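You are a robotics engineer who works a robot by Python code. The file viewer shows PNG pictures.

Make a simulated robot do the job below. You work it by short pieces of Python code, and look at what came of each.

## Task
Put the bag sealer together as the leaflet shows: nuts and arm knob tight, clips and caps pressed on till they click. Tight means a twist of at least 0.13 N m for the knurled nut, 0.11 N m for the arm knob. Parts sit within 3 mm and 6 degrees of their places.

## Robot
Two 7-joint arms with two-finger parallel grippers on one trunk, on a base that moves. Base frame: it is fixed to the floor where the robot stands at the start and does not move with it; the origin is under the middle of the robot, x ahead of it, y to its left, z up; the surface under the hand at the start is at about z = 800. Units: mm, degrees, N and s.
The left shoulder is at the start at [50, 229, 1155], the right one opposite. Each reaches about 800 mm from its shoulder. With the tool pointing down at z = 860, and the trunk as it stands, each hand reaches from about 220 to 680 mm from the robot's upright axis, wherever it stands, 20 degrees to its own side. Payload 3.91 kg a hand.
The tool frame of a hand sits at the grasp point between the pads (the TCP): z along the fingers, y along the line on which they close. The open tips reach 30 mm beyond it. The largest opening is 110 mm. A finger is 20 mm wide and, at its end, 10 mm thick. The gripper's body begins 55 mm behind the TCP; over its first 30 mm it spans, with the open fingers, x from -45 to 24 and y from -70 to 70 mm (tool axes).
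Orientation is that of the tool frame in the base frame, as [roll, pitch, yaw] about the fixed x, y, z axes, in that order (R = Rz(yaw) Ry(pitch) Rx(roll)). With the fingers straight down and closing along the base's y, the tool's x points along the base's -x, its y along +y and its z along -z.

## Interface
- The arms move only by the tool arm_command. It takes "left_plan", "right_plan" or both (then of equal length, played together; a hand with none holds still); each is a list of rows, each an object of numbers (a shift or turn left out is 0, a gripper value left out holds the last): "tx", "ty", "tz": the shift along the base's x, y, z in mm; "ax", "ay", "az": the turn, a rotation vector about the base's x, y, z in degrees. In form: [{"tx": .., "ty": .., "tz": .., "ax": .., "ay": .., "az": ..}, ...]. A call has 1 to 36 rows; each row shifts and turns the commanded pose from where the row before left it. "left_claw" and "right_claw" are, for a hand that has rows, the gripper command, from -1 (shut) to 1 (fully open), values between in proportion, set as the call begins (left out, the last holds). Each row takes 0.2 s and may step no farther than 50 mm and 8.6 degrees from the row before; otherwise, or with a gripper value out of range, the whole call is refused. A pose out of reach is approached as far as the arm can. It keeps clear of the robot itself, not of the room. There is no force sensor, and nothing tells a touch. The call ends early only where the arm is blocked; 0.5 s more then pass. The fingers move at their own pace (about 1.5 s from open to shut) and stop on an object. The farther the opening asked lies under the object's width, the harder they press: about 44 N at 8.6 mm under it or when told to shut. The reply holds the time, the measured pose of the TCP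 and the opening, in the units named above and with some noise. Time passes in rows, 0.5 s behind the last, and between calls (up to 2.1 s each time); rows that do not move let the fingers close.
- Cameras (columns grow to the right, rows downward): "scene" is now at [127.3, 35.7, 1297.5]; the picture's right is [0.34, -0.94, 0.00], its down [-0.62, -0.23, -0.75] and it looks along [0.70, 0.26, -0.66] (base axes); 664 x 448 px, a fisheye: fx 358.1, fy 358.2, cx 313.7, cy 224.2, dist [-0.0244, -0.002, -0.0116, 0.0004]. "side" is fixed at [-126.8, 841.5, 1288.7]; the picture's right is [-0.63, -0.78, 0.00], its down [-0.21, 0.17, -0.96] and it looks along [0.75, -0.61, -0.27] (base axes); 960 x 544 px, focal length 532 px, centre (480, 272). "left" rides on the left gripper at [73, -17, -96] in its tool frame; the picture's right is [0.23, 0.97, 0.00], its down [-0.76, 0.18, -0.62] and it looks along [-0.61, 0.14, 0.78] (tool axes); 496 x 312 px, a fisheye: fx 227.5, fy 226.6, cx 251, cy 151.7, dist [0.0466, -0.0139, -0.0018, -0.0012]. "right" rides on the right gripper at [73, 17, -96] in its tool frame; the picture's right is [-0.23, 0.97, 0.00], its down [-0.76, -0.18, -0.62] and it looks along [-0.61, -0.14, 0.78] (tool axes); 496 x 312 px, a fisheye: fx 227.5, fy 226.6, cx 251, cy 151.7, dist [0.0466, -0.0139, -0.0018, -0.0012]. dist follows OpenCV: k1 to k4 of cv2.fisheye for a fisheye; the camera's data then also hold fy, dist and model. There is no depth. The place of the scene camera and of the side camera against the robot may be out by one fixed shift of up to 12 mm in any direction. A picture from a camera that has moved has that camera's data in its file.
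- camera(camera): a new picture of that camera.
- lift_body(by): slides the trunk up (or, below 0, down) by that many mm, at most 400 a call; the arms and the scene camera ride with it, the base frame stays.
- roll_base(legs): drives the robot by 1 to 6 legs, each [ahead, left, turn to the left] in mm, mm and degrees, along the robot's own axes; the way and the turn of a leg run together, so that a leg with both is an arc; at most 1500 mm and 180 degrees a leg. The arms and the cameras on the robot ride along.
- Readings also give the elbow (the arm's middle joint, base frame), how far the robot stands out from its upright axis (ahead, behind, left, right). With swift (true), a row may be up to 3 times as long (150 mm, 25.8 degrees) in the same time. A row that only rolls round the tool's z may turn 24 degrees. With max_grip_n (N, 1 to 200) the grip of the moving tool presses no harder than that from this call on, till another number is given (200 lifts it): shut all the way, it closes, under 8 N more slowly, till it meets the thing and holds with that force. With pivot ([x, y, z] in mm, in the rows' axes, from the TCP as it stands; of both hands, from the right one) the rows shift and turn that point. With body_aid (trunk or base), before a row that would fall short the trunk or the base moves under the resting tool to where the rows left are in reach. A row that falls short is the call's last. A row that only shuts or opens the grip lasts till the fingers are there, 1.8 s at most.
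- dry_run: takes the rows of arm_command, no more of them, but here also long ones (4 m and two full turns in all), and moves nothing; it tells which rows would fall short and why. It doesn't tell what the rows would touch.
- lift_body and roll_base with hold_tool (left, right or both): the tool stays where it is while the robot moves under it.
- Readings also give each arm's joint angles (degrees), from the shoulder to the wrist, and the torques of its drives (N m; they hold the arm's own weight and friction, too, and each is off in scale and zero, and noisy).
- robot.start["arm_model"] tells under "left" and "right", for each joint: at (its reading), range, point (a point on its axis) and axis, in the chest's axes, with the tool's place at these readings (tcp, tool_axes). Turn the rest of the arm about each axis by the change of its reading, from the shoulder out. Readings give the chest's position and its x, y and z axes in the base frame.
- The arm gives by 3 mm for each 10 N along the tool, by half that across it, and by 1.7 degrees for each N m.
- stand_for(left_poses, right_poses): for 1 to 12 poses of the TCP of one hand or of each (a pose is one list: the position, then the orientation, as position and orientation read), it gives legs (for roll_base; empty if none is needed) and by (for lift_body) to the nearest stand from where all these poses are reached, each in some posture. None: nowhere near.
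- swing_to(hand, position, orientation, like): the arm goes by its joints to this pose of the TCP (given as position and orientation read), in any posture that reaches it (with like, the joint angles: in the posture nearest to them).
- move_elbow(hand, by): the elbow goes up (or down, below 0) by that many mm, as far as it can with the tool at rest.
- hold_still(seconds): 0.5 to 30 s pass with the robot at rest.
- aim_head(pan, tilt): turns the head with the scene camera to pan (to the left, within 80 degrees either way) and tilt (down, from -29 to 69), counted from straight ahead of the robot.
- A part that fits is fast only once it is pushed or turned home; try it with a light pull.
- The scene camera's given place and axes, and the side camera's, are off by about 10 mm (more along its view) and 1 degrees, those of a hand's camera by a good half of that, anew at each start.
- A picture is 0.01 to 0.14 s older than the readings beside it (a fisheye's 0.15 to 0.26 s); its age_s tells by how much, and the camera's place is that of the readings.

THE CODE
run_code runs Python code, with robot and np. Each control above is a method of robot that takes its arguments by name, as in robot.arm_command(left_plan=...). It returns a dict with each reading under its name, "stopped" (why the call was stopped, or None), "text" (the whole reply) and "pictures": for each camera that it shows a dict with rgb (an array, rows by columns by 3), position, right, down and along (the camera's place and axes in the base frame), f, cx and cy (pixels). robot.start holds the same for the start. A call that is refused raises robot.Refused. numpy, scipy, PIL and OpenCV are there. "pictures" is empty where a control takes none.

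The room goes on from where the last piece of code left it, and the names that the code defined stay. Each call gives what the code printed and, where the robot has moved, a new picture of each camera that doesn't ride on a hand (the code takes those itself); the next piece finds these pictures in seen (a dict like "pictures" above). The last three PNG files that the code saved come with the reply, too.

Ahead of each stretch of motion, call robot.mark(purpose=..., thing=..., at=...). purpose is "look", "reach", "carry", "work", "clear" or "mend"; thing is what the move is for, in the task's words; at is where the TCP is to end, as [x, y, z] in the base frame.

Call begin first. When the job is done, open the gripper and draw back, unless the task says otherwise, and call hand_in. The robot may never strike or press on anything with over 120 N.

Request:
begin()

```text
The code runs in /workdir/runs/start0.
time: 0.0
left_position: [332.6, 290.4, 1065.6]
left_orientation: [-180.0, 0.0, -180.0]
left_width: 109.7
left_joint angles: [-16.6, 121.0, 26.5, 127.5, 118.1, -77.7, 46.1]
left_joint torques: [6.89, 9.04, 4.52, -2.88, 0.04, -0.03, -0.01]
left_elbow: [117.0, 488.7, 1308.5]
right_position: [416.3, -17.7, 1167.5]
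right_orientation: [-180.0, 0.1, -179.9]
right_width: 110.2
right_joint angles: [105.9, 14.1, -72.7, 87.3, -74.5, 111.2, -101.5]
right_joint torques: [15.27, 0.66, 6.34, 0.04, 0.04, 0.22, -0.18]
right_elbow: [342.4, -285.8, 1243.3]
trunk travel left (down, up): [-375.0, 128.0]
robot x, y, heading: [-2.0, 0.1, -0.2]
stands out: [461.0, 295.0, 564.0, 351.0]
chest position: [1.2, 0.2, 1154.1]
chest axes: [[1.0, 0.0, 0.0], [0.0, 1.0, 0.0], [0.0, 0.0, 1.0]]
head pan, tilt: [20.0, 41.5]
at 0 s; pictures: scene, side
```

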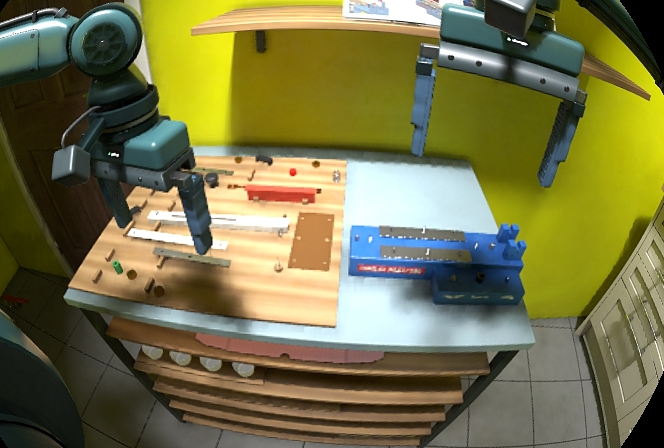

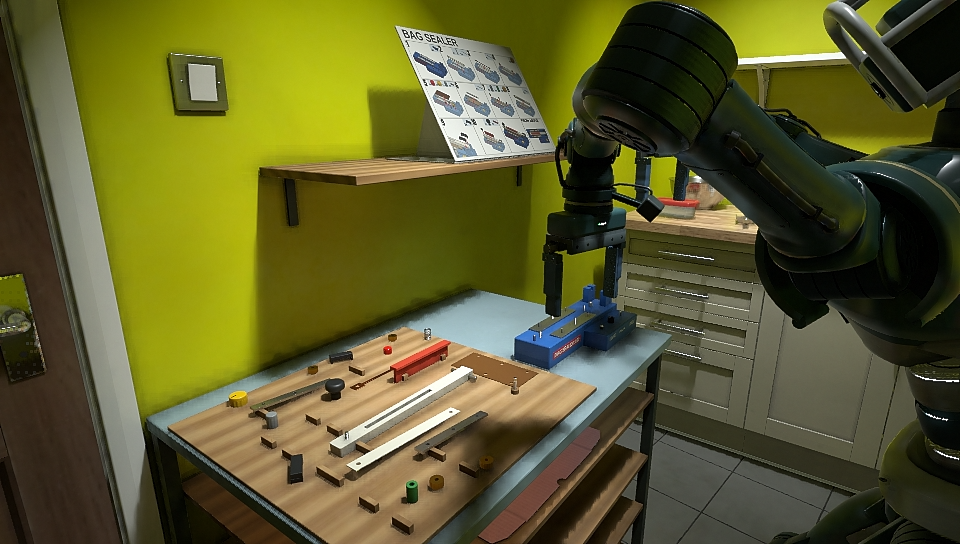

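```python
import numpy as np, cv2
from PIL import Image
print({k:(v if k not in('pictures','text') else None) for k,v in robot.start.items()})
for k,v in robot.start['pictures'].items():
    print(k,{a:b for a,b in v.items() if a!='rgb'})
def save(im,name,scale=1,box=None):
    a=im['rgb'] if isinstance(im,dict) else im
    if box: a=a[box[1]:box[3],box[0]:box[2]]
    if scale!=1: a=cv2.resize(a,None,fx=scale,fy=scale,interpolation=cv2.INTER_CUBIC)
    Image.fromarray(a).save(name)
sd=robot.start['pictures']['side']
save(sd,'a.png',6,(385,15,565,170))
l=robot.camera(camera='left'); r=robot.camera(camera='right')
print(l.keys()); print({a:b for a,b in l['pictures']['left'].items() if a!='rgb'})
save(l['pictures']['left'],'b.png',2);save(r['pictures']['right'],'c.png',2)
```

```text
{'stopped': None, 'text': None, 'time': 0.0, 'left_position': [332.6, 290.4, 1065.6], 'left_orientation': [-180.0, 0.0, -180.0], 'left_width': 109.7, 'left_joint angles': [-16.6, 121.0, 26.5, 127.5, 118.1, -77.7, 46.1], 'left_joint torques': [6.89, 9.04, 4.52, -2.88, 0.04, -0.03, -0.01], 'left_elbow': [117.0, 488.7, 1308.5], 'right_position': [416.3, -17.7, 1167.5], 'right_orientation': [-180.0, 0.1, -179.9], 'right_width': 110.2, 'right_joint angles': [105.9, 14.1, -72.7, 87.3, -74.5, 111.2, -101.5], 'right_joint torques': [15.27, 0.66, 6.34, 0.04, 0.04, 0.22, -0.18], 'right_elbow': [342.4, -285.8, 1243.3], 'trunk travel left (down, up)': [-375.0, 128.0], 'robot x, y, heading': [-2.0, 0.1, -0.2], 'stands out': [461.0, 295.0, 564.0, 351.0], 'chest position': [1.2, 0.2, 1154.1], 'chest axes': [[1.0, 0.0, 0.0], [0.0, 1.0, 0.0], [0.0, 0.0, 1.0]], 'head pan, tilt': [20.0, 41.5], 'pictures': None, 'arm_model': {'left': {'at': [-16.58, 121.01, 26.53, 127.5, 118.1, -77.73, 46.11], 'range': [[-66.0, 170.0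], [-23.0, 147.0], [-147.0, 147.0], [2.0, 144.0], [-164.0, 164.0], [-115.0, 115.0], [-172.0, 172.0]], 'point': [[50.0, 164.6, 0.0], [50.0, 229.0, 0.0], [63.7, 308.7, 45.9], [114.9, 490.1, 155.3], [194.0, 433.3, 144.2], [332.3, 289.6, 100.9], [332.3, 289.6, 45.9]], 'axis': [[0.0, -1.0, 0.0], [0.9584, 0.0, -0.2853], [-0.147, -0.857, -0.4938], [0.2093, 0.461, -0.8624], [-0.6775, 0.7043, 0.212], [-0.7206, -0.6934, 0.0005], [0.0, 0.0008, 1.0]], 'slides': [False, False, False, False, False, False, False], 'tcp': [332.3, 289.5, -89.1], 'tool_axes': [[-1.0, -0.0001, 0.0], [-0.0001, 1.0, -0.0008], [0.0, -0.0008, -1.0]]}, 'right': {'at': [105.9, 14.11, -72.72, 87.35, -74.49, 111.18, -101.48], 'range': [[-66.0, 170.0], [-23.0, 147.0], [-147.0, 147.0], [2.0, 144.0], [-164.0, 164.0], [-115.0, 115.0], [-172.0, 172.0]], 'point': [[50.0, -164.6, 0.0], [50.0, -229.0, 0.0], [136.7, -251.7, 24.7], [342.0, -286.0, 89.4], [378.3, -204.0, 129.0], [416.1, -17.6, 202.8], [416.1, -17.6, 147.8]], 'axis': [[0.0, -1.0, 0.0], [0.274, 0.0, -0.9617], [0.9327, -0.2437, 0.2657], [-0.3312, -0.2881, 0.8985], [0.1854, 0.9138, 0.3614], [-0.98, 0.1989, 0.0], [0.0, 0.0001, -1.0]], 'slides': [False, False, False, False, False, False, False], 'tcp': [416.1, -17.6, 12.8], 'tool_axes': [[-1.0, -0.0001, 0.0], [-0.0001, 1.0, 0.0001], [0.0, 0.0001, -1.0]]}}}
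scene {'position': array([ 127.3,   35.7, 1297.5]), 'right': array([ 0.3419, -0.9397,  0.    ]), 'down': array([-0.6222, -0.2264, -0.7494]), 'along': array([ 0.7042,  0.2562, -0.6621]), 'f': 358.1, 'cx': 313.7, 'cy': 224.2, 'fy': 358.2, 'dist': array([-0.0244, -0.002 , -0.0116,  0.0004]), 'model': 'fisheye', 'age_s': 0.192}
right {'position': array([ 3.4280e+02, -6.0000e-01,  1.2623e+03]), 'right': array([ 2.260e-01,  9.742e-01, -4.000e-04]), 'down': array([ 0.7625, -0.1767,  0.6223]), 'along': array([ 0.6061, -0.1409, -0.7828]), 'f': 227.5, 'cx': 251.0, 'cy': 151.7, 'fy': 226.6, 'dist': array([ 0.0466, -0.0139, -0.0018, -0.0012]), 'model': 'fisheye', 'age_s': 0.209}
left {'position': array([ 259.8,  272. , 1161.5]), 'right': array([-0.2262,  0.974 , -0.002 ]), 'down': array([0.7615, 0.1781, 0.6232]), 'along': array([ 0.6074,  0.1395, -0.7821]), 'f': 227.5, 'cx': 251.0, 'cy': 151.7, 'fy': 226.6, 'dist': array([ 0.0466, -0.0139, -0.0018, -0.0012]), 'model': 'fisheye', 'age_s': 0.191}
side {'position': array([-126.8,  841.5, 1288.7]), 'right': array([-0.6295, -0.777 ,  0.    ]), 'down': array([-0.2118,  0.1716, -0.9621]), 'along': array([ 0.7475, -0.6057, -0.2726]), 'f': 532.2, 'cx': 480.0, 'cy': 272.0, 'age_s': 0.028}
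dict_keys(['stopped', 'text', 'taken', 'pictures'])
{'position': array([ 259.8,  272. , 1161.5]), 'right': array([-0.2262,  0.974 , -0.002 ]), 'down': array([0.7615, 0.1781, 0.6232]), 'along': array([ 0.6074,  0.1395, -0.7821]), 'f': 227.5, 'cx': 251.0, 'cy': 151.7, 'fy': 226.6, 'dist': array([ 0.0466, -0.0139, -0.0018, -0.0012]), 'model': 'fisheye', 'age_s': 0.191}
at 0 s; pictures: a.png, b.png, c.png
```

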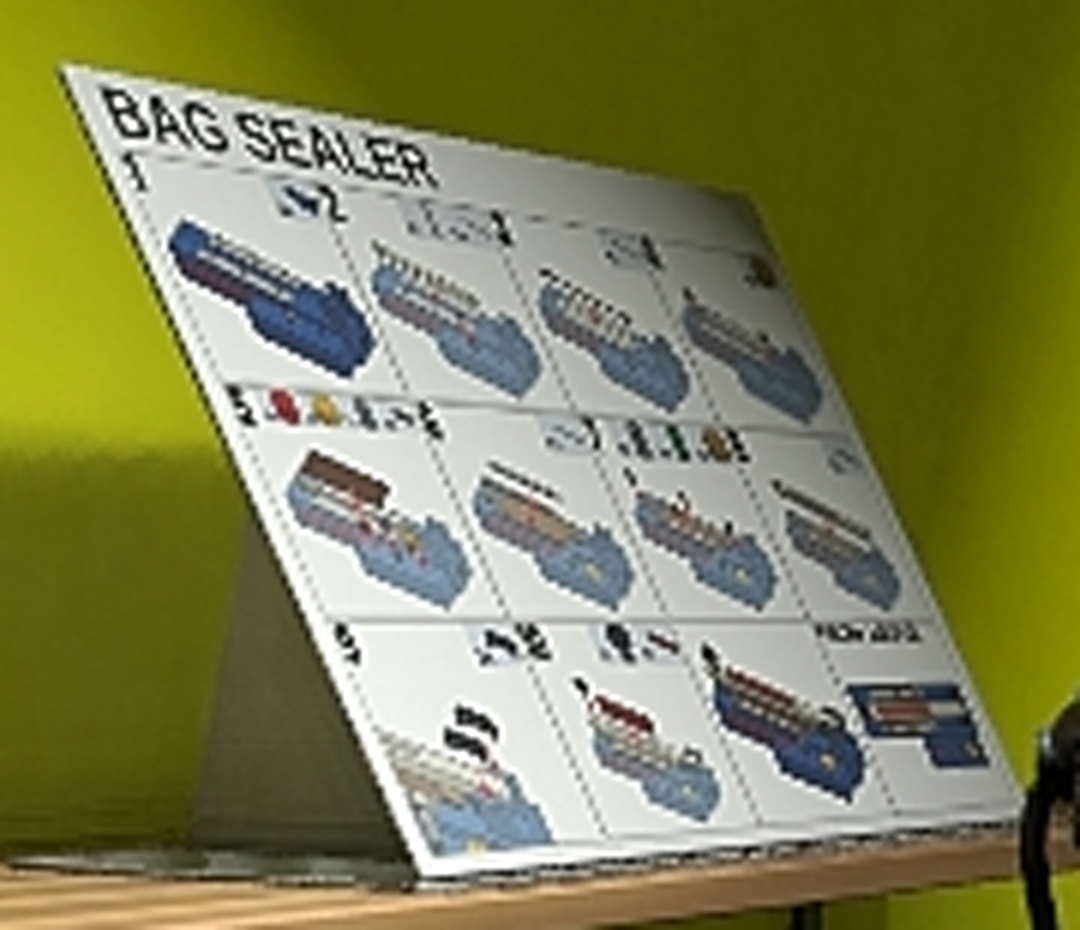

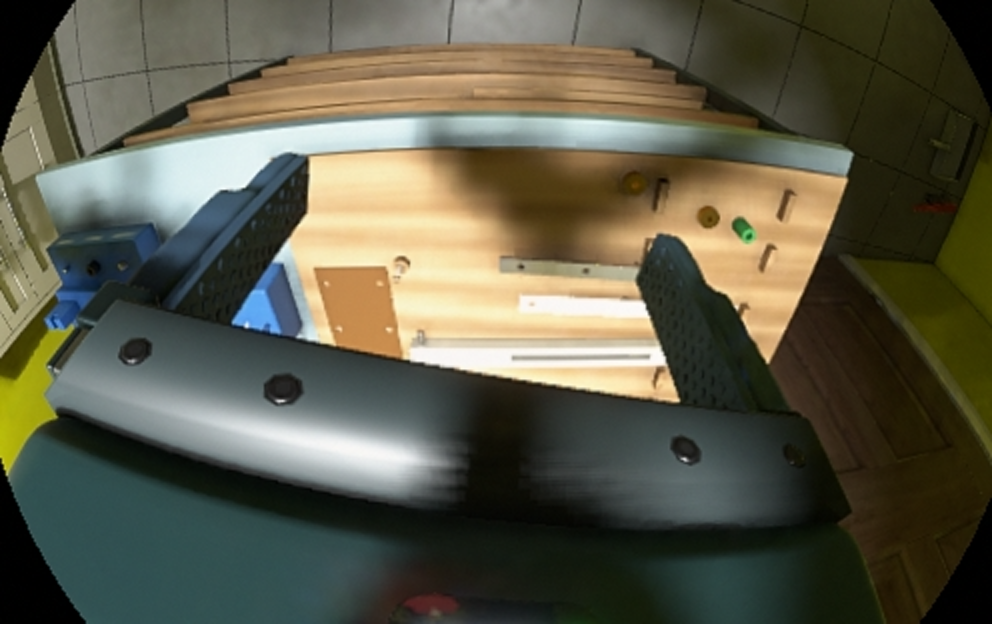

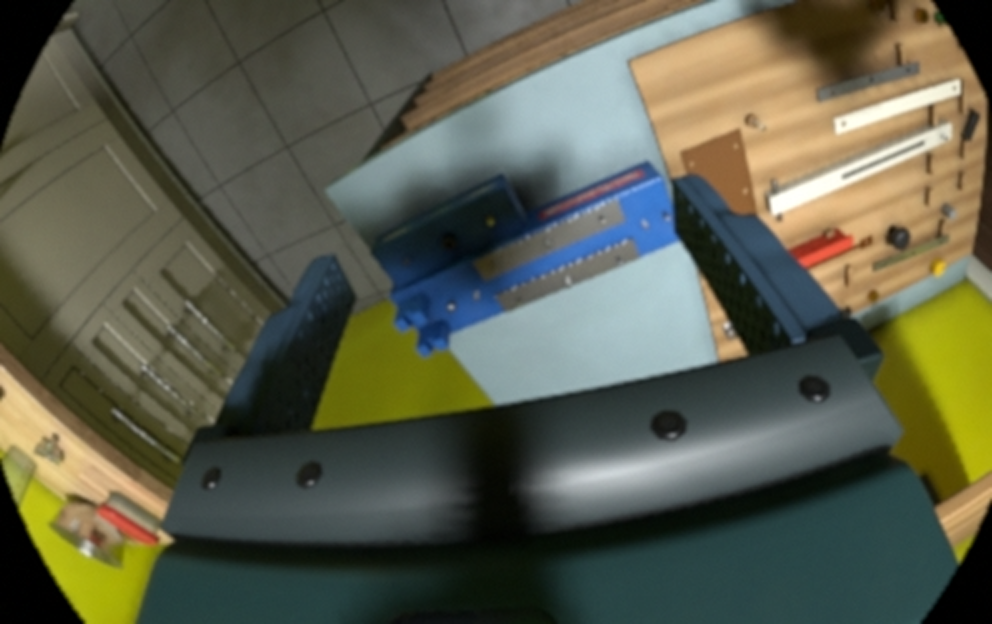

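```python
def unproj(c,uv):
    uv=np.atleast_2d(np.array(uv,float))
    x=(uv[:,0]-c['cx'])/c['f']; y=(uv[:,1]-c['cy'])/c.get('fy',c['f'])
    if c.get('model')=='fisheye':
        k=c['dist']; rd=np.hypot(x,y); th=rd.copy()
        for _ in range(30):
            t2=th*th
            f=th*(1+k[0]*t2+k[1]*t2**2+k[2]*t2**3+k[3]*t2**4)-rd
            df=1+3*k[0]*t2+5*k[1]*t2**2+7*k[2]*t2**3+9*k[3]*t2**4
            th=th-f/df
        s=np.sin(th)/np.maximum(rd,1e-9)
        d=np.c_[x*s,y*s,np.cos(th)]
    else:
        d=np.c_[x,y,np.ones_like(x)]; d/=np.linalg.norm(d,axis=1)[:,None]
    R=np.array([c['right'],c['down'],c['along']])
    return d@R
def proj(c,P):
    P=np.atleast_2d(np.array(P,float))
    R=np.array([c['right'],c['down'],c['along']])
    q=(P-c['position'])@R.T
    if c.get('model')=='fisheye':
        k=c['dist']; r=np.hypot(q[:,0],q[:,1]); th=np.arctan2(r,q[:,2]); t2=th*th
        rd=th*(1+k[0]*t2+k[1]*t2**2+k[2]*t2**3+k[3]*t2**4)
        x=q[:,0]/np.maximum(r,1e-9)*rd; y=q[:,1]/np.maximum(r,1e-9)*rd
    else:
        x=q[:,0]/q[:,2]; y=q[:,1]/q[:,2]
    return np.c_[x*c['f']+c['cx'],y*c.get('fy',c['f'])+c['cy']]
def onz(c,uv,z):
    d=unproj(c,uv); t=(z-c['position'][2])/d[:,2]
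    return c['position']+d*t[:,None]
def tri(*obs):
    A=np.zeros((3,3));b=np.zeros(3);ds=[]
    for c,uv in obs:
        d=unproj(c,uv)[0];M=np.eye(3)-np.outer(d,d);A+=M;b+=M@c['position'];ds.append((c['position'],M))
    p=np.linalg.solve(A,b)
    return p,[round(float(np.linalg.norm(M@(p-o))),1) for o,M in ds]
np.set_printoptions(precision=1,suppress=True,linewidth=150)
S0=robot.start['pictures']
sc=S0['scene']; sd=S0['side']
print(tri((sc,(343,16)),(sd,(455,162))))
print(tri((sc,(192,32)),(sd,(356,178))))
print(tri((sc,(65,295)),(sd,(400,560))))
print(tri((sc,(293,172)),(sd,(387,350))))
print(tri((sc,(117,266)),(sd,(412,490))))
print(tri((sc,(279,267)),(sd,(515,385))))
robot.mark(purpose="look",thing="leaflet",at=[416,-18,1167])
o=robot.aim_head(pan=5,tilt=-2)
print(o['text'])
```

```text
(array([ 737.3,  204.9, 1211.2]), [0.2, 0.2])
(array([ 652.9,  460. , 1198.6]), [4.2, 4.2])
(array([280.2, 611.1, 827.3]), [12.5, 12.5])
(array([806.8, 337.4, 817.9]), [3.3, 3.3])
(array([383.2, 539.6, 826.7]), [2.5, 2.5])
(array([508.6, 240.4, 824.2]), [5.3, 5.3])
time: 1.5
left_position: [332.6, 290.3, 1065.6]
left_orientation: [-180.0, 0.0, -180.0]
left_width: 109.7
left_joint angles: [-16.6, 121.0, 26.5, 127.5, 118.1, -77.7, 46.1]
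left_joint torques: [6.76, 8.69, 4.23, -2.77, 0.05, -0.01, -0.02]
left_elbow: [117.0, 488.7, 1308.5]
right_position: [416.3, -17.7, 1167.5]
right_orientation: [-180.0, 0.1, -179.9]
right_width: 110.2
right_joint angles: [105.9, 14.1, -72.7, 87.3, -74.5, 111.2, -101.5]
right_joint torques: [15.35, 0.24, 5.63, -0.33, -0.02, 0.27, -0.25]
right_elbow: [342.4, -285.8, 1243.3]
trunk travel left (down, up): [-375.0, 128.0]
robot x, y, heading: [-2.0, 0.1, -0.2]
stands out: [461.0, 295.0, 564.0, 351.0]
chest position: [1.2, 0.2, 1154.1]
chest axes: [[1.0, 0.0, 0.0], [0.0, 1.0, 0.0], [0.0, 0.0, 1.0]]
head pan, tilt: [4.9, -2.0]
at 2 s; pictures: scene, side
```

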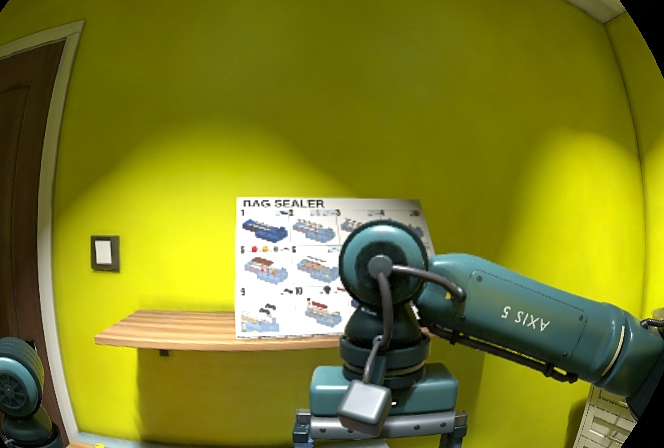

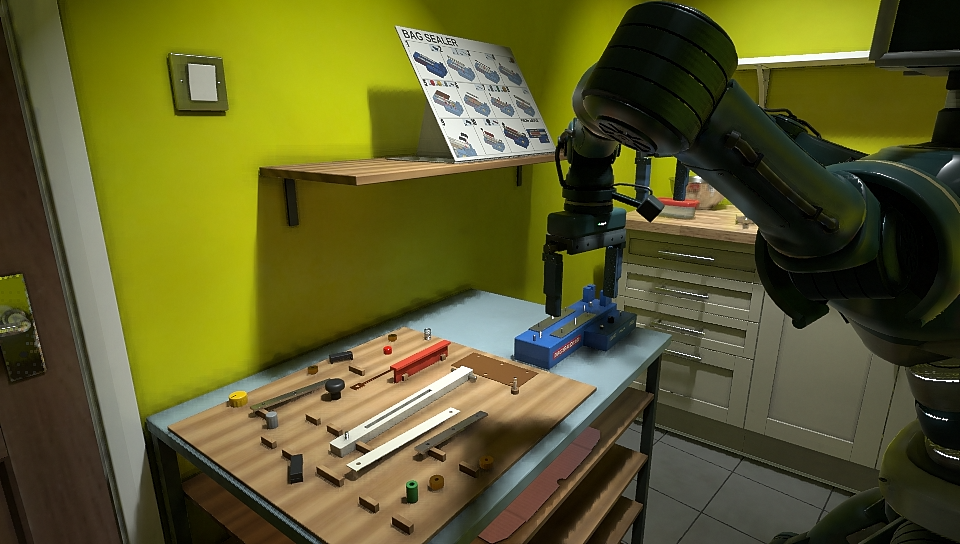

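```python
def ortho(c,z,xr,yr,s=1.0,grid=None):
    # picture up = +x, picture left = +y
    xs=np.arange(xr[1],xr[0],-1/s); ys=np.arange(yr[1],yr[0],-1/s)
    Y,X=np.meshgrid(ys,xs)
    uv=proj(c,np.c_[X.ravel(),Y.ravel(),np.full(X.size,z)]).astype(np.float32)
    im=cv2.remap(c['rgb'],uv[:,0].reshape(X.shape),uv[:,1].reshape(X.shape),cv2.INTER_CUBIC)
    if grid:
        for x in range(int(np.ceil(xr[0]/grid)*grid),int(xr[1]),grid):
            r=int((xr[1]-x)*s); cv2.line(im,(0,r),(12,r),(255,0,255),1); cv2.putText(im,str(x),(14,r+4),0,0.4,(255,0,255),1)
        for y in range(int(np.ceil(yr[0]/grid)*grid),int(yr[1]),grid):
            q=int((yr[1]-y)*s); cv2.line(im,(q,0),(q,12),(255,0,255),1); cv2.putText(im,str(y),(q-12,24),0,0.4,(255,0,255),1)
    return im
save(ortho(sc,810,(250,950),(-300,750),1.2,50),'a.png')
save(ortho(sd,810,(250,950),(-300,750),1.2,50),'b.png')
s1=seen['scene']
for a,b in [((236,197),(396,26)),((420,199),(510,47)),((235,338),(455,162)),((95,336),(356,178)),((134,311),(259,168))]:
    print(tri((s1,a),(sd,b)))
save(s1,'c.png',5,(225,190,440,345))
```

```text
(array([ 880.9,  241.5, 1471. ]), [1.3, 1.3])
(array([1001.2, -174.8, 1476.3]), [1.2, 1.2])
(array([ 739.2,  202.1, 1207.5]), [3.5, 3.5])
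(array([ 656.8,  458.1, 1200.4]), [2.0, 2.0])
(array([ 905.7,  528.9, 1200.3]), [5.4, 5.4])
at 2 s; pictures: a.png, b.png, c.png
```

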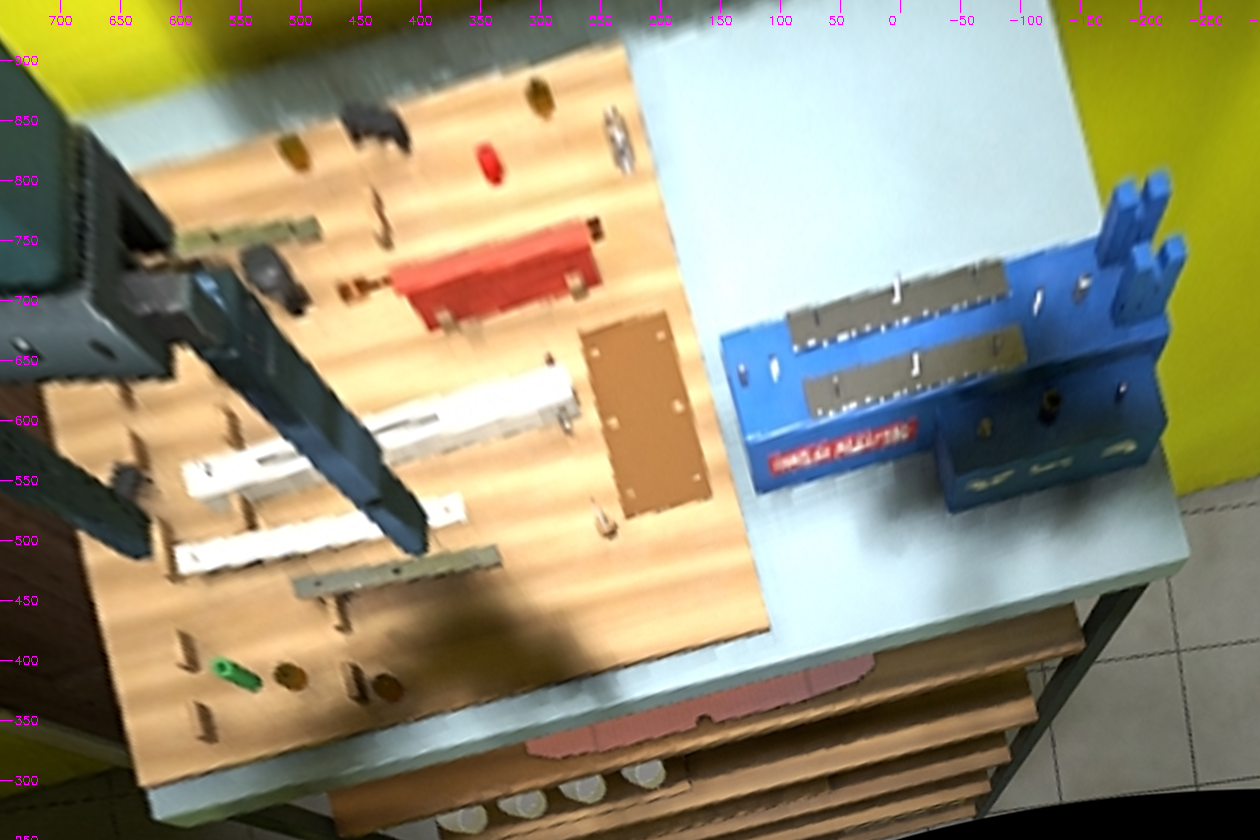

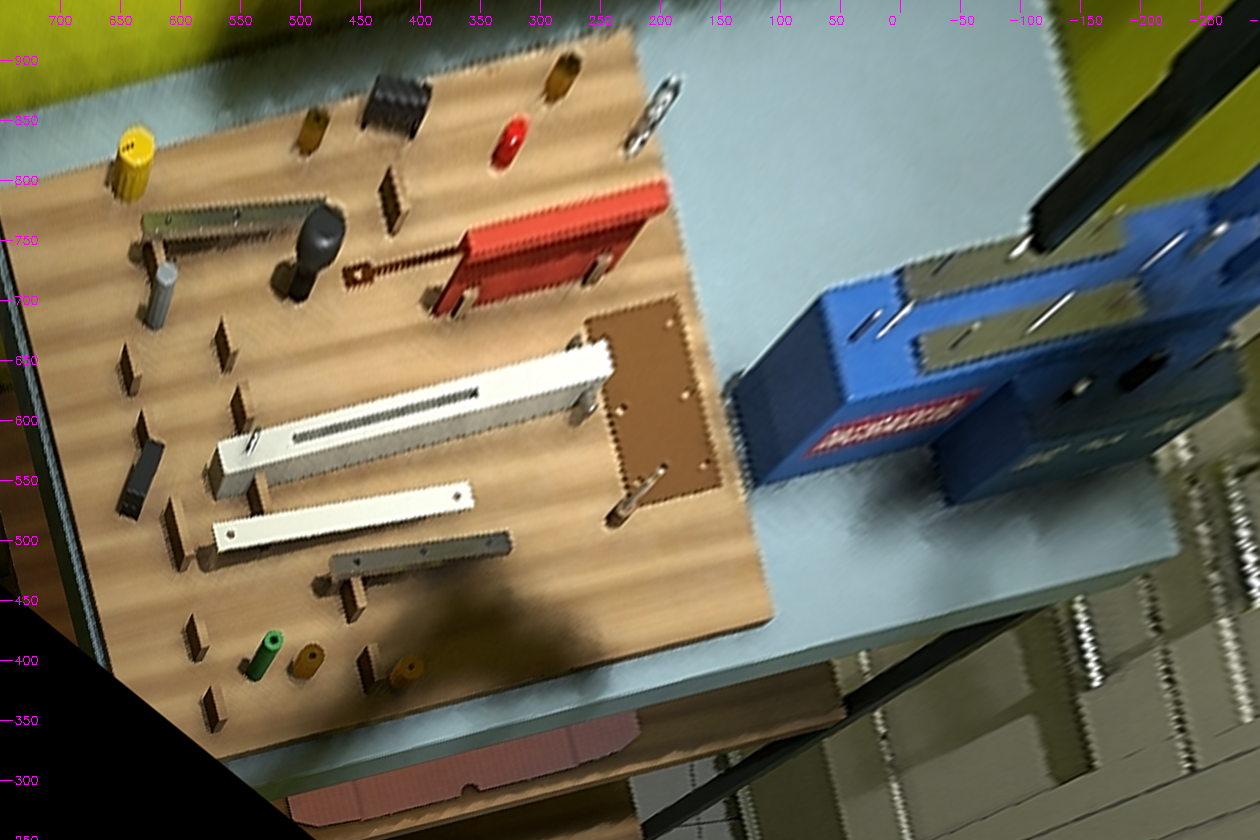

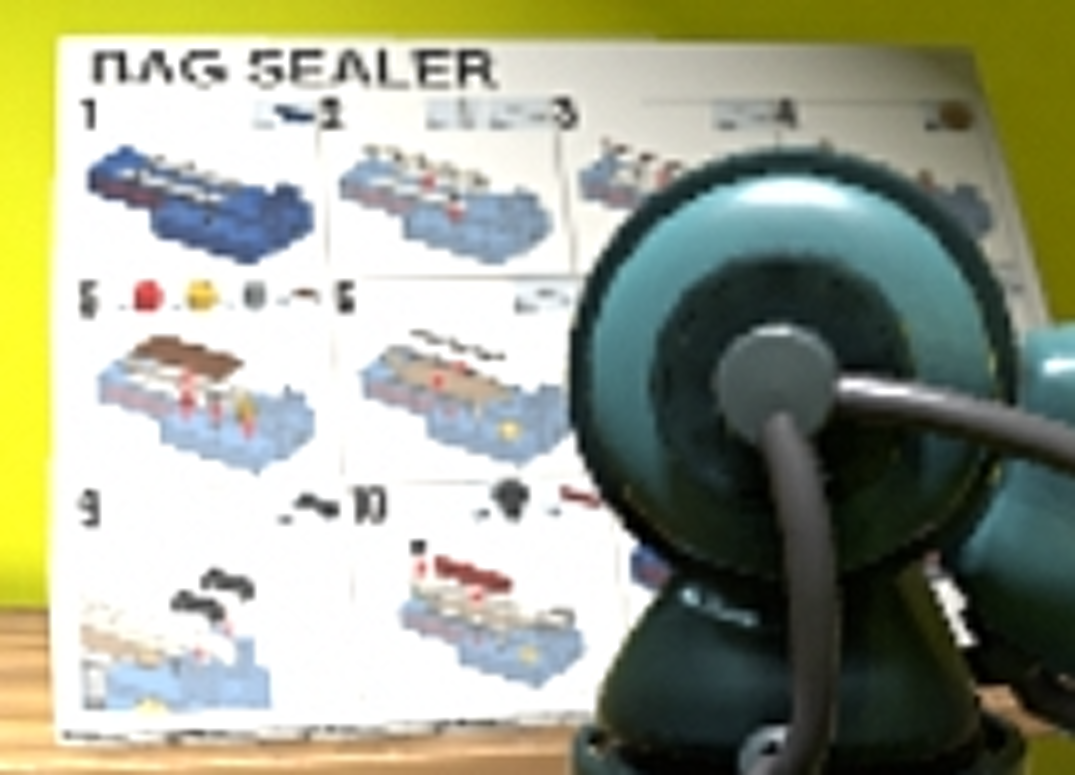

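```python
from scipy.spatial.transform import Rotation as Rot
for L in ([[865,295,840,180,0,193]],[[850,430,840,180,0,193]],[[790,640,840,180,0,193]],
          [[865,295,840,180,0,193],[600,-100,900,180,0,193]],[[600,-100,900,180,0,193],[560,100,900,180,0,193],[500,480,840,180,0,193]],
          [[820,500,840,180,0,193],[560,100,900,180,0,193]]):
    try:
        o=robot.stand_for(left_poses=L); print(L,o['text'])
    except Exception as e: print(e)
for L in ([[865,295,840,180,0,193]],[[600,-100,900,180,0,193],[560,100,900,180,0,193]]):
    o=robot.stand_for(right_poses=L); print(L,o['text'])
save(sd,'a.png',4,(200,310,480,500))
save(sd,'b.png',5,(420,270,660,420))
save(sc,'c.png',5,(330,200,545,320))
```

```text
[[865, 295, 840, 180, 0, 193]] legs: [[75.0, 150.0, 0.0], [0.0, 0.0, -60.0]]
by: -100.0
[[850, 430, 840, 180, 0, 193]] legs: [[75.0, 225.0, 0.0], [0.0, 0.0, -60.0]]
by: -100.0
[[790, 640, 840, 180, 0, 193]] legs: [[375.0, 975.0, 0.0], [0.0, 0.0, -60.0]]
by: 0.0
[[865, 295, 840, 180, 0, 193], [600, -100, 900, 180, 0, 193]] legs: [[75.0, 150.0, 0.0], [0.0, 0.0, -60.0]]
by: -100.0
[[600, -100, 900, 180, 0, 193], [560, 100, 900, 180, 0, 193], [500, 480, 840, 180, 0, 193]] legs: [[75.0, -75.0, 0.0], [0.0, 0.0, -15.0]]
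by: 0.0
[[820, 500, 840, 180, 0, 193], [560, 100, 900, 180, 0, 193]] legs: [[75.0, 225.0, 0.0], [0.0, 0.0, -60.0]]
by: -100.0
[[865, 295, 840, 180, 0, 193]] legs: [[75.0, 225.0, 0.0], [0.0, 0.0, 90.0]]
by: -100.0
[[600, -100, 900, 180, 0, 193], [560, 100, 900, 180, 0, 193]] legs: [[75.0, 150.0, 0.0]]
by: 0.0
at 2 s; pictures: scene, side, a.png, b.png, c.png
```

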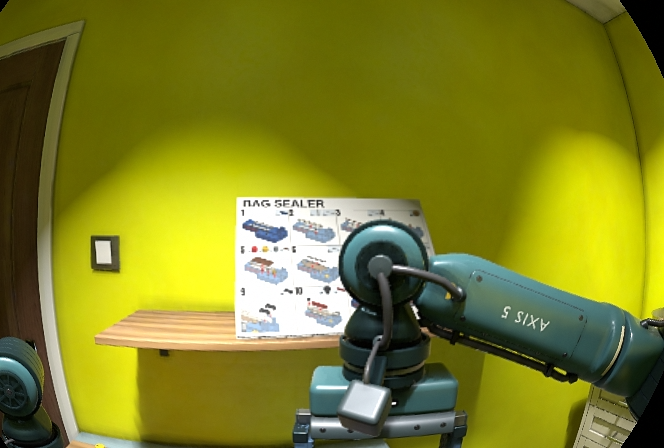

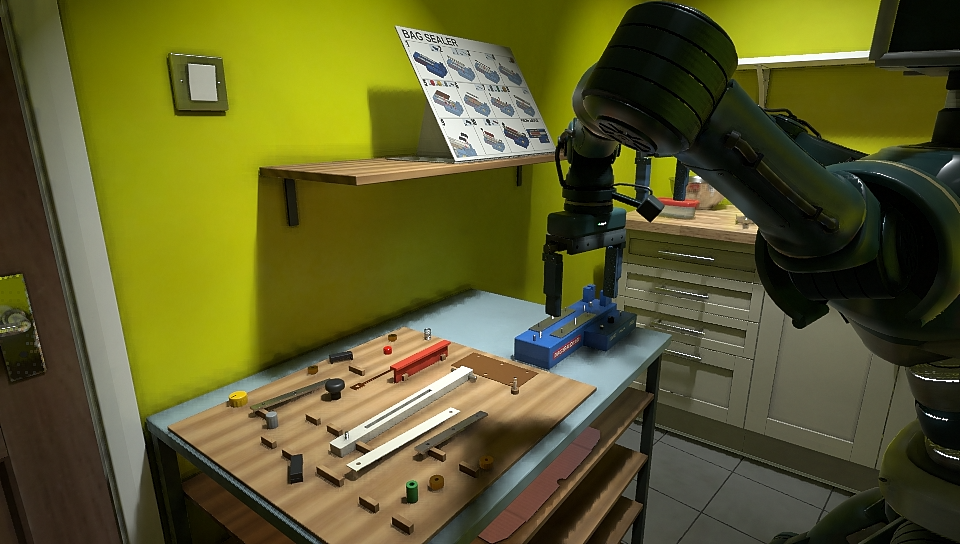

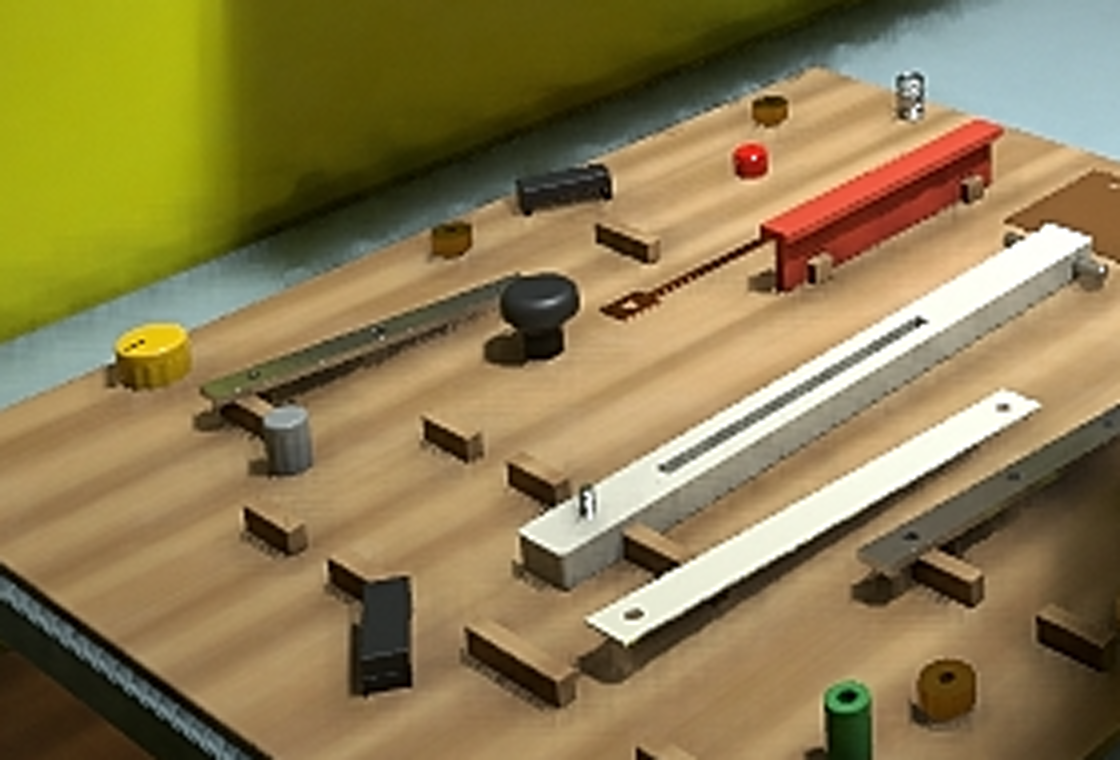

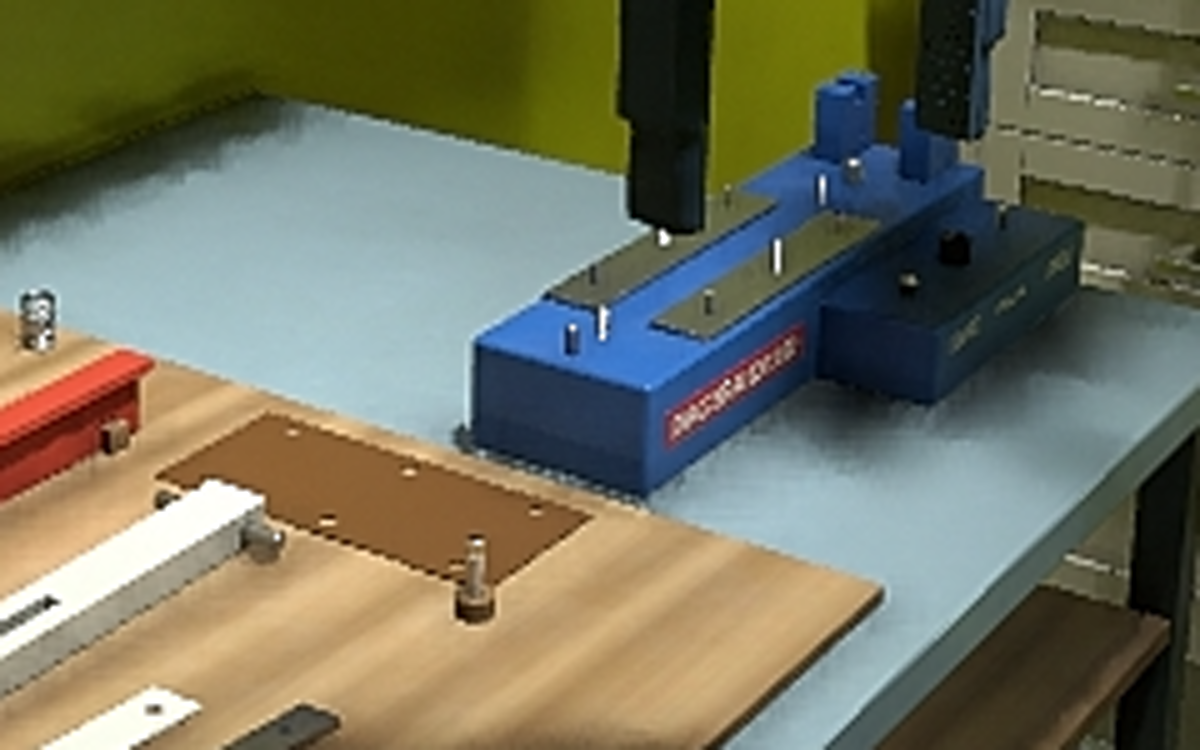

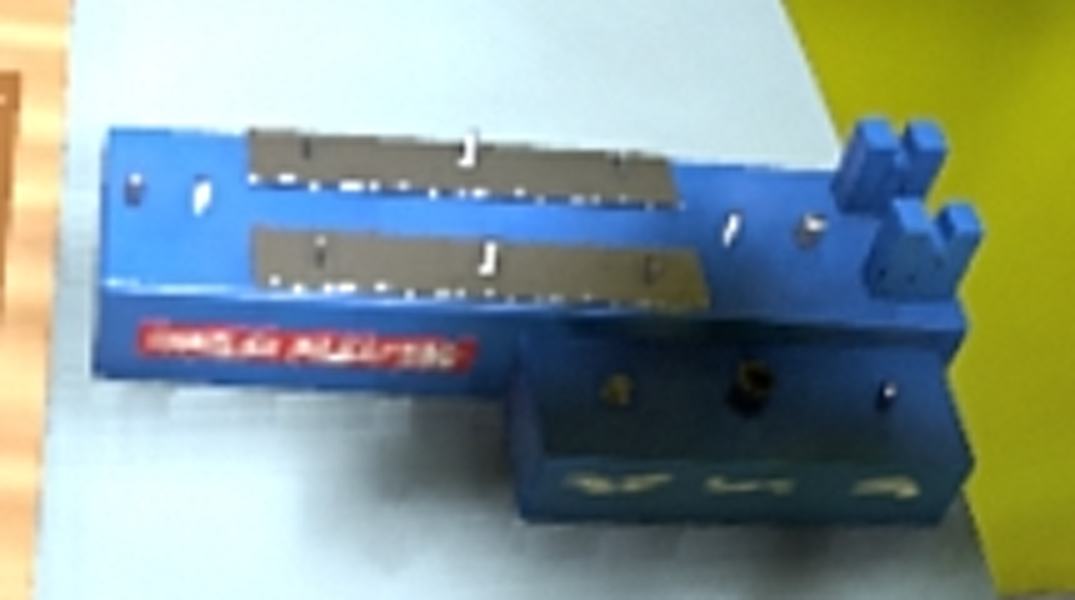

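```python
from scipy.optimize import least_squares
AM=robot.start['arm_model']
def rotv(a,deg): return Rot.from_rotvec(np.array(a,float)/np.linalg.norm(a)*np.radians(deg)).as_matrix()
def rodr(a,t):
    K=np.array([[0,-a[2],a[1]],[a[2],0,-a[0]],[-a[1],a[0],0]]); return np.eye(3)+np.sin(t)*K+(1-np.cos(t))*K@K
AX={h:np.array(AM[h]['axis'])/np.linalg.norm(AM[h]['axis'],axis=1)[:,None] for h in AM}
PT={h:np.array(AM[h]['point']) for h in AM}
def fk(h,q):
    m=AM[h];R=np.eye(3);t=np.zeros(3);pts=[]
    for i in range(7):
        p=PT[h][i];pts.append(R@p+t)
        Ri=rodr(AX[h][i],np.radians(q[i]-m['at'][i]))
        t=R@(p-Ri@p)+t;R=R@Ri
    return R@np.array(m['tcp'])+t,R@np.array(m['tool_axes']).T,np.array(pts)
TA=13.5
U=np.array([np.cos(np.radians(TA)),np.sin(np.radians(TA)),0]);V=np.array([-U[1],U[0],0]);Z=np.array([0,0,1.])
def W(u,v,z): return u*U+v*V+z*Z
def T(p): p=np.array(p,float); return np.stack([p@U,p@V,p[...,2]],-1)
def Rz(a): return rodr(Z,np.radians(a))
def Rdown(a):
    # tool down, tool x (camera side) points at angle a in the table frame (0=+u, 90=+v)
    x=Rz(a)@U; z=-Z; return np.c_[x,np.cross(z,x),z]
def ik(h,p,R,stand,q0=None,n=12,seed=0,elb=None):
    Rc=Rz(stand[3]);pc=Rc.T@(p-np.array(stand[:3]));Rl=Rc.T@R
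    rg=np.array(AM[h]['range']);lo=rg[:,0]+2;hi=rg[:,1]-2
    rs=np.random.RandomState(seed);out=[]
    def f(q,qr):
        a,b,pts=fk(h,q)
        r=[(a-pc),Rot.from_matrix(b@Rl.T).as_rotvec()*200,(q-qr)*0.003]
        if elb is not None: r.append([(pts[3][2]+stand[2]-elb)*0.01])
        return np.concatenate(r)
    for k in range(n):
        qi=np.clip(q0,lo+.1,hi-.1) if (q0 is not None and k==0) else rs.uniform(lo,hi)
        s=least_squares(f,qi,bounds=(lo,hi),args=(qi,),max_nfev=60)
        e=np.linalg.norm(s.fun[:6])
        if e<1.5:
            pts=fk(h,s.x)[2];out.append((s.x,Rc@pts[3]+np.array(stand[:3])))
    return out
print(fk('left',AM['left']['at']))
for q in ([0,0,0,2,0,0,0],[0,90,0,2,0,0,0],[90,0,0,2,0,0,0],[0,0,0,90,0,0,0]):
    a,b,p=fk('left',q);print(q,a,p[3],p[5],b.T.round(2).tolist())
import time
t0=time.time()
st=list(W(125,140,1054))+[TA-73.5]
for name,(u,v,z) in dict(green=(500,435,840),nut=(464,326,840),strip=(598,350,840),clip2=(679,495,840),nut1=(914,295,840),t1=(600,-60,900),t2=(600,-280,900),hinge=(600,-350,930),fuse=(552,114,850)).items():
    for a in (90,-90):
        r=ik('left',W(u,v,z),Rdown(a),st,n=5,elb=1150)
        print(name,a,[(x[0].round(0).tolist(),T(x[1]).round(0).tolist()) for x in r[:3]])
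print(time.time()-t0)
```

```text
(array([332.3, 289.5, -89.1]), array([[-1., -0.,  0.],
       [-0.,  1., -0.],
       [ 0., -0., -1.]]), array([[ 50. , 164.6,   0. ],
       [ 50. , 229. ,   0. ],
       [ 63.7, 308.7,  45.9],
       [114.9, 490.1, 155.3],
       [194. , 433.3, 144.2],
       [332.3, 289.6, 100.9],
       [332.3, 289.6,  45.9]]))
[0, 0, 0, 2, 0, 0, 0] [  67.1  229.2 -800.4] [  70.  229. -310.] [  60.5  229.1 -610.6] [[-1.0, 0.0, -0.03], [0.0, 1.0, 0.0], [0.03, 0.0, -1.0]]
[0, 90, 0, 2, 0, 0, 0] [  67.  1029.4    0.2] [ 70. 539.   0.] [ 60.4 839.6   0.1] [[-1.0, 0.03, 0.0], [0.0, -0.0, 1.0], [0.03, 1.0, 0.0]]
[90, 0, 0, 2, 0, 0, 0] [850.4 229.2  17.1] [360. 229.  20.] [660.6 229.1  10.5] [[0.03, 0.0, -1.0], [-0.0, 1.0, 0.0], [1.0, 0.0, 0.03]]
[0, 0, 0, 90, 0, 0, 0] [ 560.   229.2 -330.1] [  70.  229. -310.] [ 370.   229.1 -330. ] [[0.0, 0.0, -1.0], [-0.0, 1.0, 0.0], [1.0, 0.0, 0.0]]
green 90 [([150.0, 68.0, 48.0, 126.0, 83.0, 66.0, -37.0], [651.0, 204.0, 1149.0]), ([151.0, 68.0, 47.0, 126.0, -97.0, -66.0, 143.0], [650.0, 204.0, 1151.0]), ([81.0, 75.0, 102.0, 126.0, 94.0, 88.0, -38.0], [668.0, 186.0, 1041.0])]
green -90 [([150.0, 68.0, 48.0, 126.0, -97.0, -66.0, -37.0], [651.0, 203.0, 1148.0]), ([152.0, 68.0, 47.0, 126.0, 83.0, 65.0, 143.0], [650.0, 205.0, 1152.0]), ([-30.0, 112.0, -132.0, 126.0, 83.0, 66.0, 143.0], [651.0, 203.0, 1148.0])]
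nut 90 []
nut -90 []
strip 90 [([121.0, 50.0, 82.0, 127.0, 84.0, 66.0, -14.0], [643.0, 78.0, 1151.0]), ([120.0, 50.0, 82.0, 127.0, -96.0, -66.0, 166.0], [644.0, 77.0, 1148.0]), ([-5.0, 142.0, -115.0, 127.0, -134.0, -28.0, -170.0], [557.0, 202.0, 1289.0])]
strip -90 [([121.0, 50.0, 82.0, 127.0, 84.0, 66.0, 166.0], [643.0, 78.0, 1150.0]), ([122.0, 50.0, 81.0, 127.0, 83.0, 65.0, 166.0], [643.0, 79.0, 1153.0]), ([-59.0, 130.0, -98.0, 127.0, 84.0, 66.0, 166.0], [643.0, 78.0, 1150.0])]
clip2 90 [([159.0, 69.0, 49.0, 88.0, 68.0, 65.0, 3.0], [648.0, 220.0, 1148.0]), ([53.0, 74.0, 120.0, 88.0, 100.0, 95.0, -1.0], [663.0, 196.0, 1005.0]), ([0.0, 119.0, -137.0, 88.0, -129.0, -55.0, -170.0], [620.0, 250.0, 1194.0])]
clip2 -90 [([0.0, 119.0, -137.0, 88.0, 51.0, 54.0, -170.0], [620.0, 250.0, 1194.0])]
nut1 90 [([151.0, 67.0, 98.0, 49.0, 24.0, 65.0, 66.0], [655.0, 190.0, 1141.0]), ([-30.0, 113.0, -82.0, 49.0, -156.0, -65.0, -114.0], [655.0, 190.0, 1141.0])]
nut1 -90 [([17.0, 111.0, -86.0, 49.0, -23.0, 65.0, -94.0], [636.0, 266.0, 1142.0]), ([8.0, 111.0, -85.0, 49.0, -15.0, 64.0, -98.0], [640.0, 252.0, 1146.0])]
t1 90 [([-56.0, 89.0, 64.0, 123.0, -86.0, 97.0, -165.0], [660.0, 232.0, 1052.0]), ([6.0, 108.0, -9.0, 123.0, 104.0, -78.0, 13.0], [645.0, 231.0, 1149.0]), ([134.0, -17.0, 126.0, 123.0, 59.0, 55.0, 82.0], [349.0, -80.0, 1255.0])]
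t1 -90 [([6.0, 108.0, -9.0, 123.0, -76.0, 77.0, 12.0], [645.0, 231.0, 1151.0]), ([-9.0, 145.0, -19.0, 123.0, 136.0, -44.0, 170.0], [551.0, 152.0, 1298.0]), ([-9.0, 145.0, -19.0, 123.0, 136.0, -44.0, 170.0], [551.0, 152.0, 1298.0])]
t2 90 [([104.0, 49.0, -106.0, 78.0, -80.0, 87.0, -170.0], [633.0, 19.0, 1102.0]), ([76.0, -21.0, 60.0, 78.0, 110.0, 111.0, 114.0], [350.0, -147.0, 990.0]), ([114.0, -20.0, 122.0, 78.0, 62.0, 74.0, 117.0], [348.0, -133.0, 1164.0])]
t2 -90 [([111.0, 48.0, -117.0, 78.0, -74.0, 82.0, 9.0], [627.0, 18.0, 1124.0]), ([117.0, 45.0, -128.0, 78.0, -67.0, 77.0, 7.0], [618.0, 15.0, 1148.0]), ([76.0, -21.0, 60.0, 78.0, 110.0, 111.0, -66.0], [350.0, -147.0, 990.0])]
hinge 90 [([104.0, -16.0, 106.0, 52.0, 72.0, 89.0, 129.0], [379.0, -146.0, 1121.0]), ([111.0, -13.0, 124.0, 52.0, 56.0, 82.0, 133.0], [392.0, -135.0, 1153.0])]
hinge -90 [([108.0, 32.0, -115.0, 52.0, -69.0, 87.0, -1.0], [578.0, -50.0, 1128.0]), ([111.0, 31.0, -125.0, 52.0, -61.0, 84.0, -2.0], [571.0, -52.0, 1143.0]), ([105.0, -16.0, 109.0, 52.0, 70.0, 88.0, -50.0], [381.0, -144.0, 1126.0])]
fuse 90 []
fuse -90 []
6.63340950012207
at 2 s; pictures: none, as the robot has not moved
```

```python
from scipy.spatial.transform import Slerp
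ST={'last':o if 'left_position' in o else robot.start}
def Rof(e): return Rot.from_euler('xyz',e,degrees=True).as_matrix()
def eul(R): return Rot.from_matrix(R).as_euler('xyz',degrees=True).tolist()
def pose(h,o=None):
    o=o or ST['last']; return np.array(o[h+'_position'],float),Rof(o[h+'_orientation'])
CMD={h:pose(h,robot.start) for h in('left','right')}
def mkrows(p0,R0,wps,v=40,w=7.5,smooth=1.0):
    # wps: list of (p,R) or (p,R,v); dense path in row-time, lightly smoothed, sampled per row
    ts=[0];ps=[p0];Rs=[R0]
    for wp in wps:
        p=np.array(wp[0],float);R=wp[1] if wp[1] is not None else Rs[-1];vv=wp[2] if len(wp)>2 else v
        a=np.degrees(Rot.from_matrix(R@Rs[-1].T).magnitude())
        ts.append(ts[-1]+max(np.linalg.norm(p-ps[-1])/vv,a/w,1e-3));ps.append(p);Rs.append(R)
    ts=np.array(ts);ps=np.array(ps);sl=Slerp(ts,Rot.from_matrix(np.array(Rs)))
    Tt=ts[-1];sm=smooth if Tt>1.5 else 0
    n=int(np.ceil(Tt+sm-1e-6));n=max(n,1)
    out=[];pp=p0;Rp=R0
    for k in range(1,n+1):
        t=k/n*(Tt+sm)
        tt=np.clip(t-np.linspace(0,sm,9),0,Tt)
        p=np.array([np.interp(tt,ts,ps[:,i]).mean() for i in range(3)]);R=sl(tt.mean()).as_matrix()
        d=p-pp;rv=np.degrees(Rot.from_matrix(R@Rp.T).as_rotvec())
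        out.append(dict(tx=float(d[0]),ty=float(d[1]),tz=float(d[2]),ax=float(rv[0]),ay=float(rv[1]),az=float(rv[2])))
        pp=p;Rp=R
    return out,pp,Rp
def claw(wd): return float(np.clip(wd/55-1,-1,1))
def rep(h='left'):
    o=ST['last'];p,R=pose(h);e=np.degrees(Rot.from_matrix(R@CMD[h][1].T).as_rotvec())
    x=T(R[:,0])
    print(f"t={o['time']} uvz={T(p)} err={T(p-CMD[h][0])} rerr={T(e).round(2).tolist()} yaw={np.degrees(np.arctan2(x[1],x[0])):.2f} w={o[h+'_width']} q={o[h+'_joint angles']} elb={T(o[h+'_elbow'])} tq={o[h+'_joint torques']} stop={o['stopped']}")
def go(h,wps,width=None,v=40,w=7.5,smooth=1.0,quiet=False,hold=0,**kw):
    rows,p,R=mkrows(*CMD[h],wps,v,w,smooth) if wps else ([],*CMD[h])
    rows+= [dict(tx=0)]*hold
    for i in range(0,len(rows),36):
        a={h+'_plan':rows[i:i+36]}
        if width is not None: a[h+'_claw']=claw(width)
        o=robot.arm_command(**a,**kw);ST['last']=o
        if o['stopped']: break
    CMD[h]=(p,R)
    if o['stopped'] or np.linalg.norm(pose(h)[0]-p)>12:
        print('!!',o['text']);CMD[h]=pose(h);raise RuntimeError('move fell short')
    if not quiet: rep(h)
    return o
def dry(h,wps,v=40,w=7.5,start=None):
    rows,p,R=mkrows(*CMD[h],wps,v,w)
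    if len(rows)>36:
        rows,p,R=mkrows(*CMD[h],[x[:2] for x in wps],200,60,0)
    print(robot.dry_run(**{h+'_plan':rows})['text'])
ST['last']=robot.start
tgt=[([340,-150,1120],None),([290,-200,980],None)]
dry('right',tgt)
robot.mark(purpose="clear",thing="right hand, out of the view of the leaflet",at=[290,-200,980])
o=go('right',tgt);print(o['text']);print(o['pictures'].keys())
```

```text
every row is in reach
t=3.7 uvz=[ 235.  -261.5  978.8] err=[-0.2  0.7 -1.2] rerr=[0.1, -0.02, 0.0] yaw=166.60 w=110.2 q=[95.3, 61.3, -91.7, 140.9, -86.2, 89.8, -100.4] elb=[  95.4 -524.  1168. ] tq=[10.26, -0.82, 5.75, 0.44, 0.12, 0.31, -0.18] stop=None
time: 3.7
left_position: [332.5, 290.3, 1065.7]
left_orientation: [-179.9, 0.0, -180.0]
left_width: 109.7
left_joint angles: [-16.5, 121.0, 26.6, 127.4, 118.2, -77.8, 46.1]
left_joint torques: [6.13, 9.56, 4.21, -2.81, 0.03, -0.05, 0.02]
left_elbow: [117.0, 488.7, 1308.5]
right_position: [289.6, -199.4, 978.8]
right_orientation: [179.9, 0.1, -179.9]
right_width: 110.2
right_joint angles: [95.3, 61.3, -91.7, 140.9, -86.2, 89.8, -100.4]
right_joint torques: [10.26, -0.82, 5.75, 0.44, 0.12, 0.31, -0.18]
right_elbow: [215.1, -487.2, 1168.0]
right joints allow a turn about the tool's z of: [270.0, -70.0]
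trunk travel left (down, up): [-375.0, 128.0]
robot x, y, heading: [-2.0, 0.1, -0.2]
stands out: [380.0, 295.0, 564.0, 549.0]
chest position: [1.4, 0.4, 1153.9]
chest axes: [[1.0, 0.0, 0.0001], [0.0, 1.0, 0.0001], [-0.0001, -0.0001, 1.0]]
head pan, tilt: [4.9, -2.0]
dict_keys([])
at 4 s; pictures: scene, side
```

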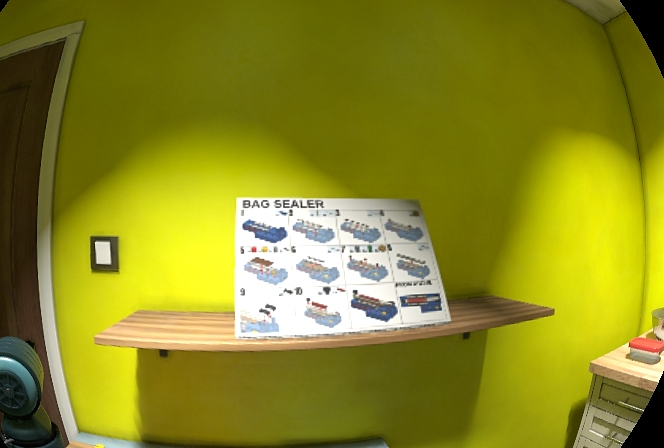

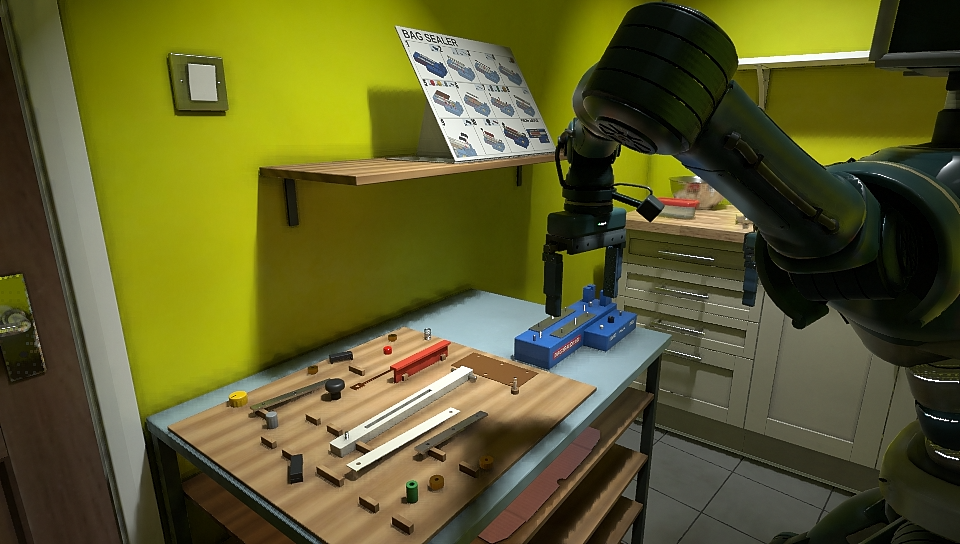

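```python
s2=seen['scene']
save(s2,'a.png',6,(228,190,458,345))
robot.mark(purpose="look",thing="table front and room for the base",at=[290,-200,980])
o=robot.aim_head(pan=13,tilt=69);ST['last']=o
s3=robot.camera(camera='scene')['pictures']['scene']
print({a:b for a,b in s3.items() if a!='rgb'})
save(s3,'b.png',2)
```

```text
{'position': array([  93.3,   14.7, 1255.5]), 'right': array([ 0.2, -1. ,  0. ]), 'down': array([-0.9, -0.2, -0.4]), 'along': array([ 0.4,  0.1, -0.9]), 'f': 358.1, 'cx': 313.7, 'cy': 224.2, 'fy': 358.2, 'dist': array([-0., -0., -0.,  0.]), 'model': 'fisheye', 'age_s': 0.19}
at 6 s; pictures: scene, side, a.png, b.png
```

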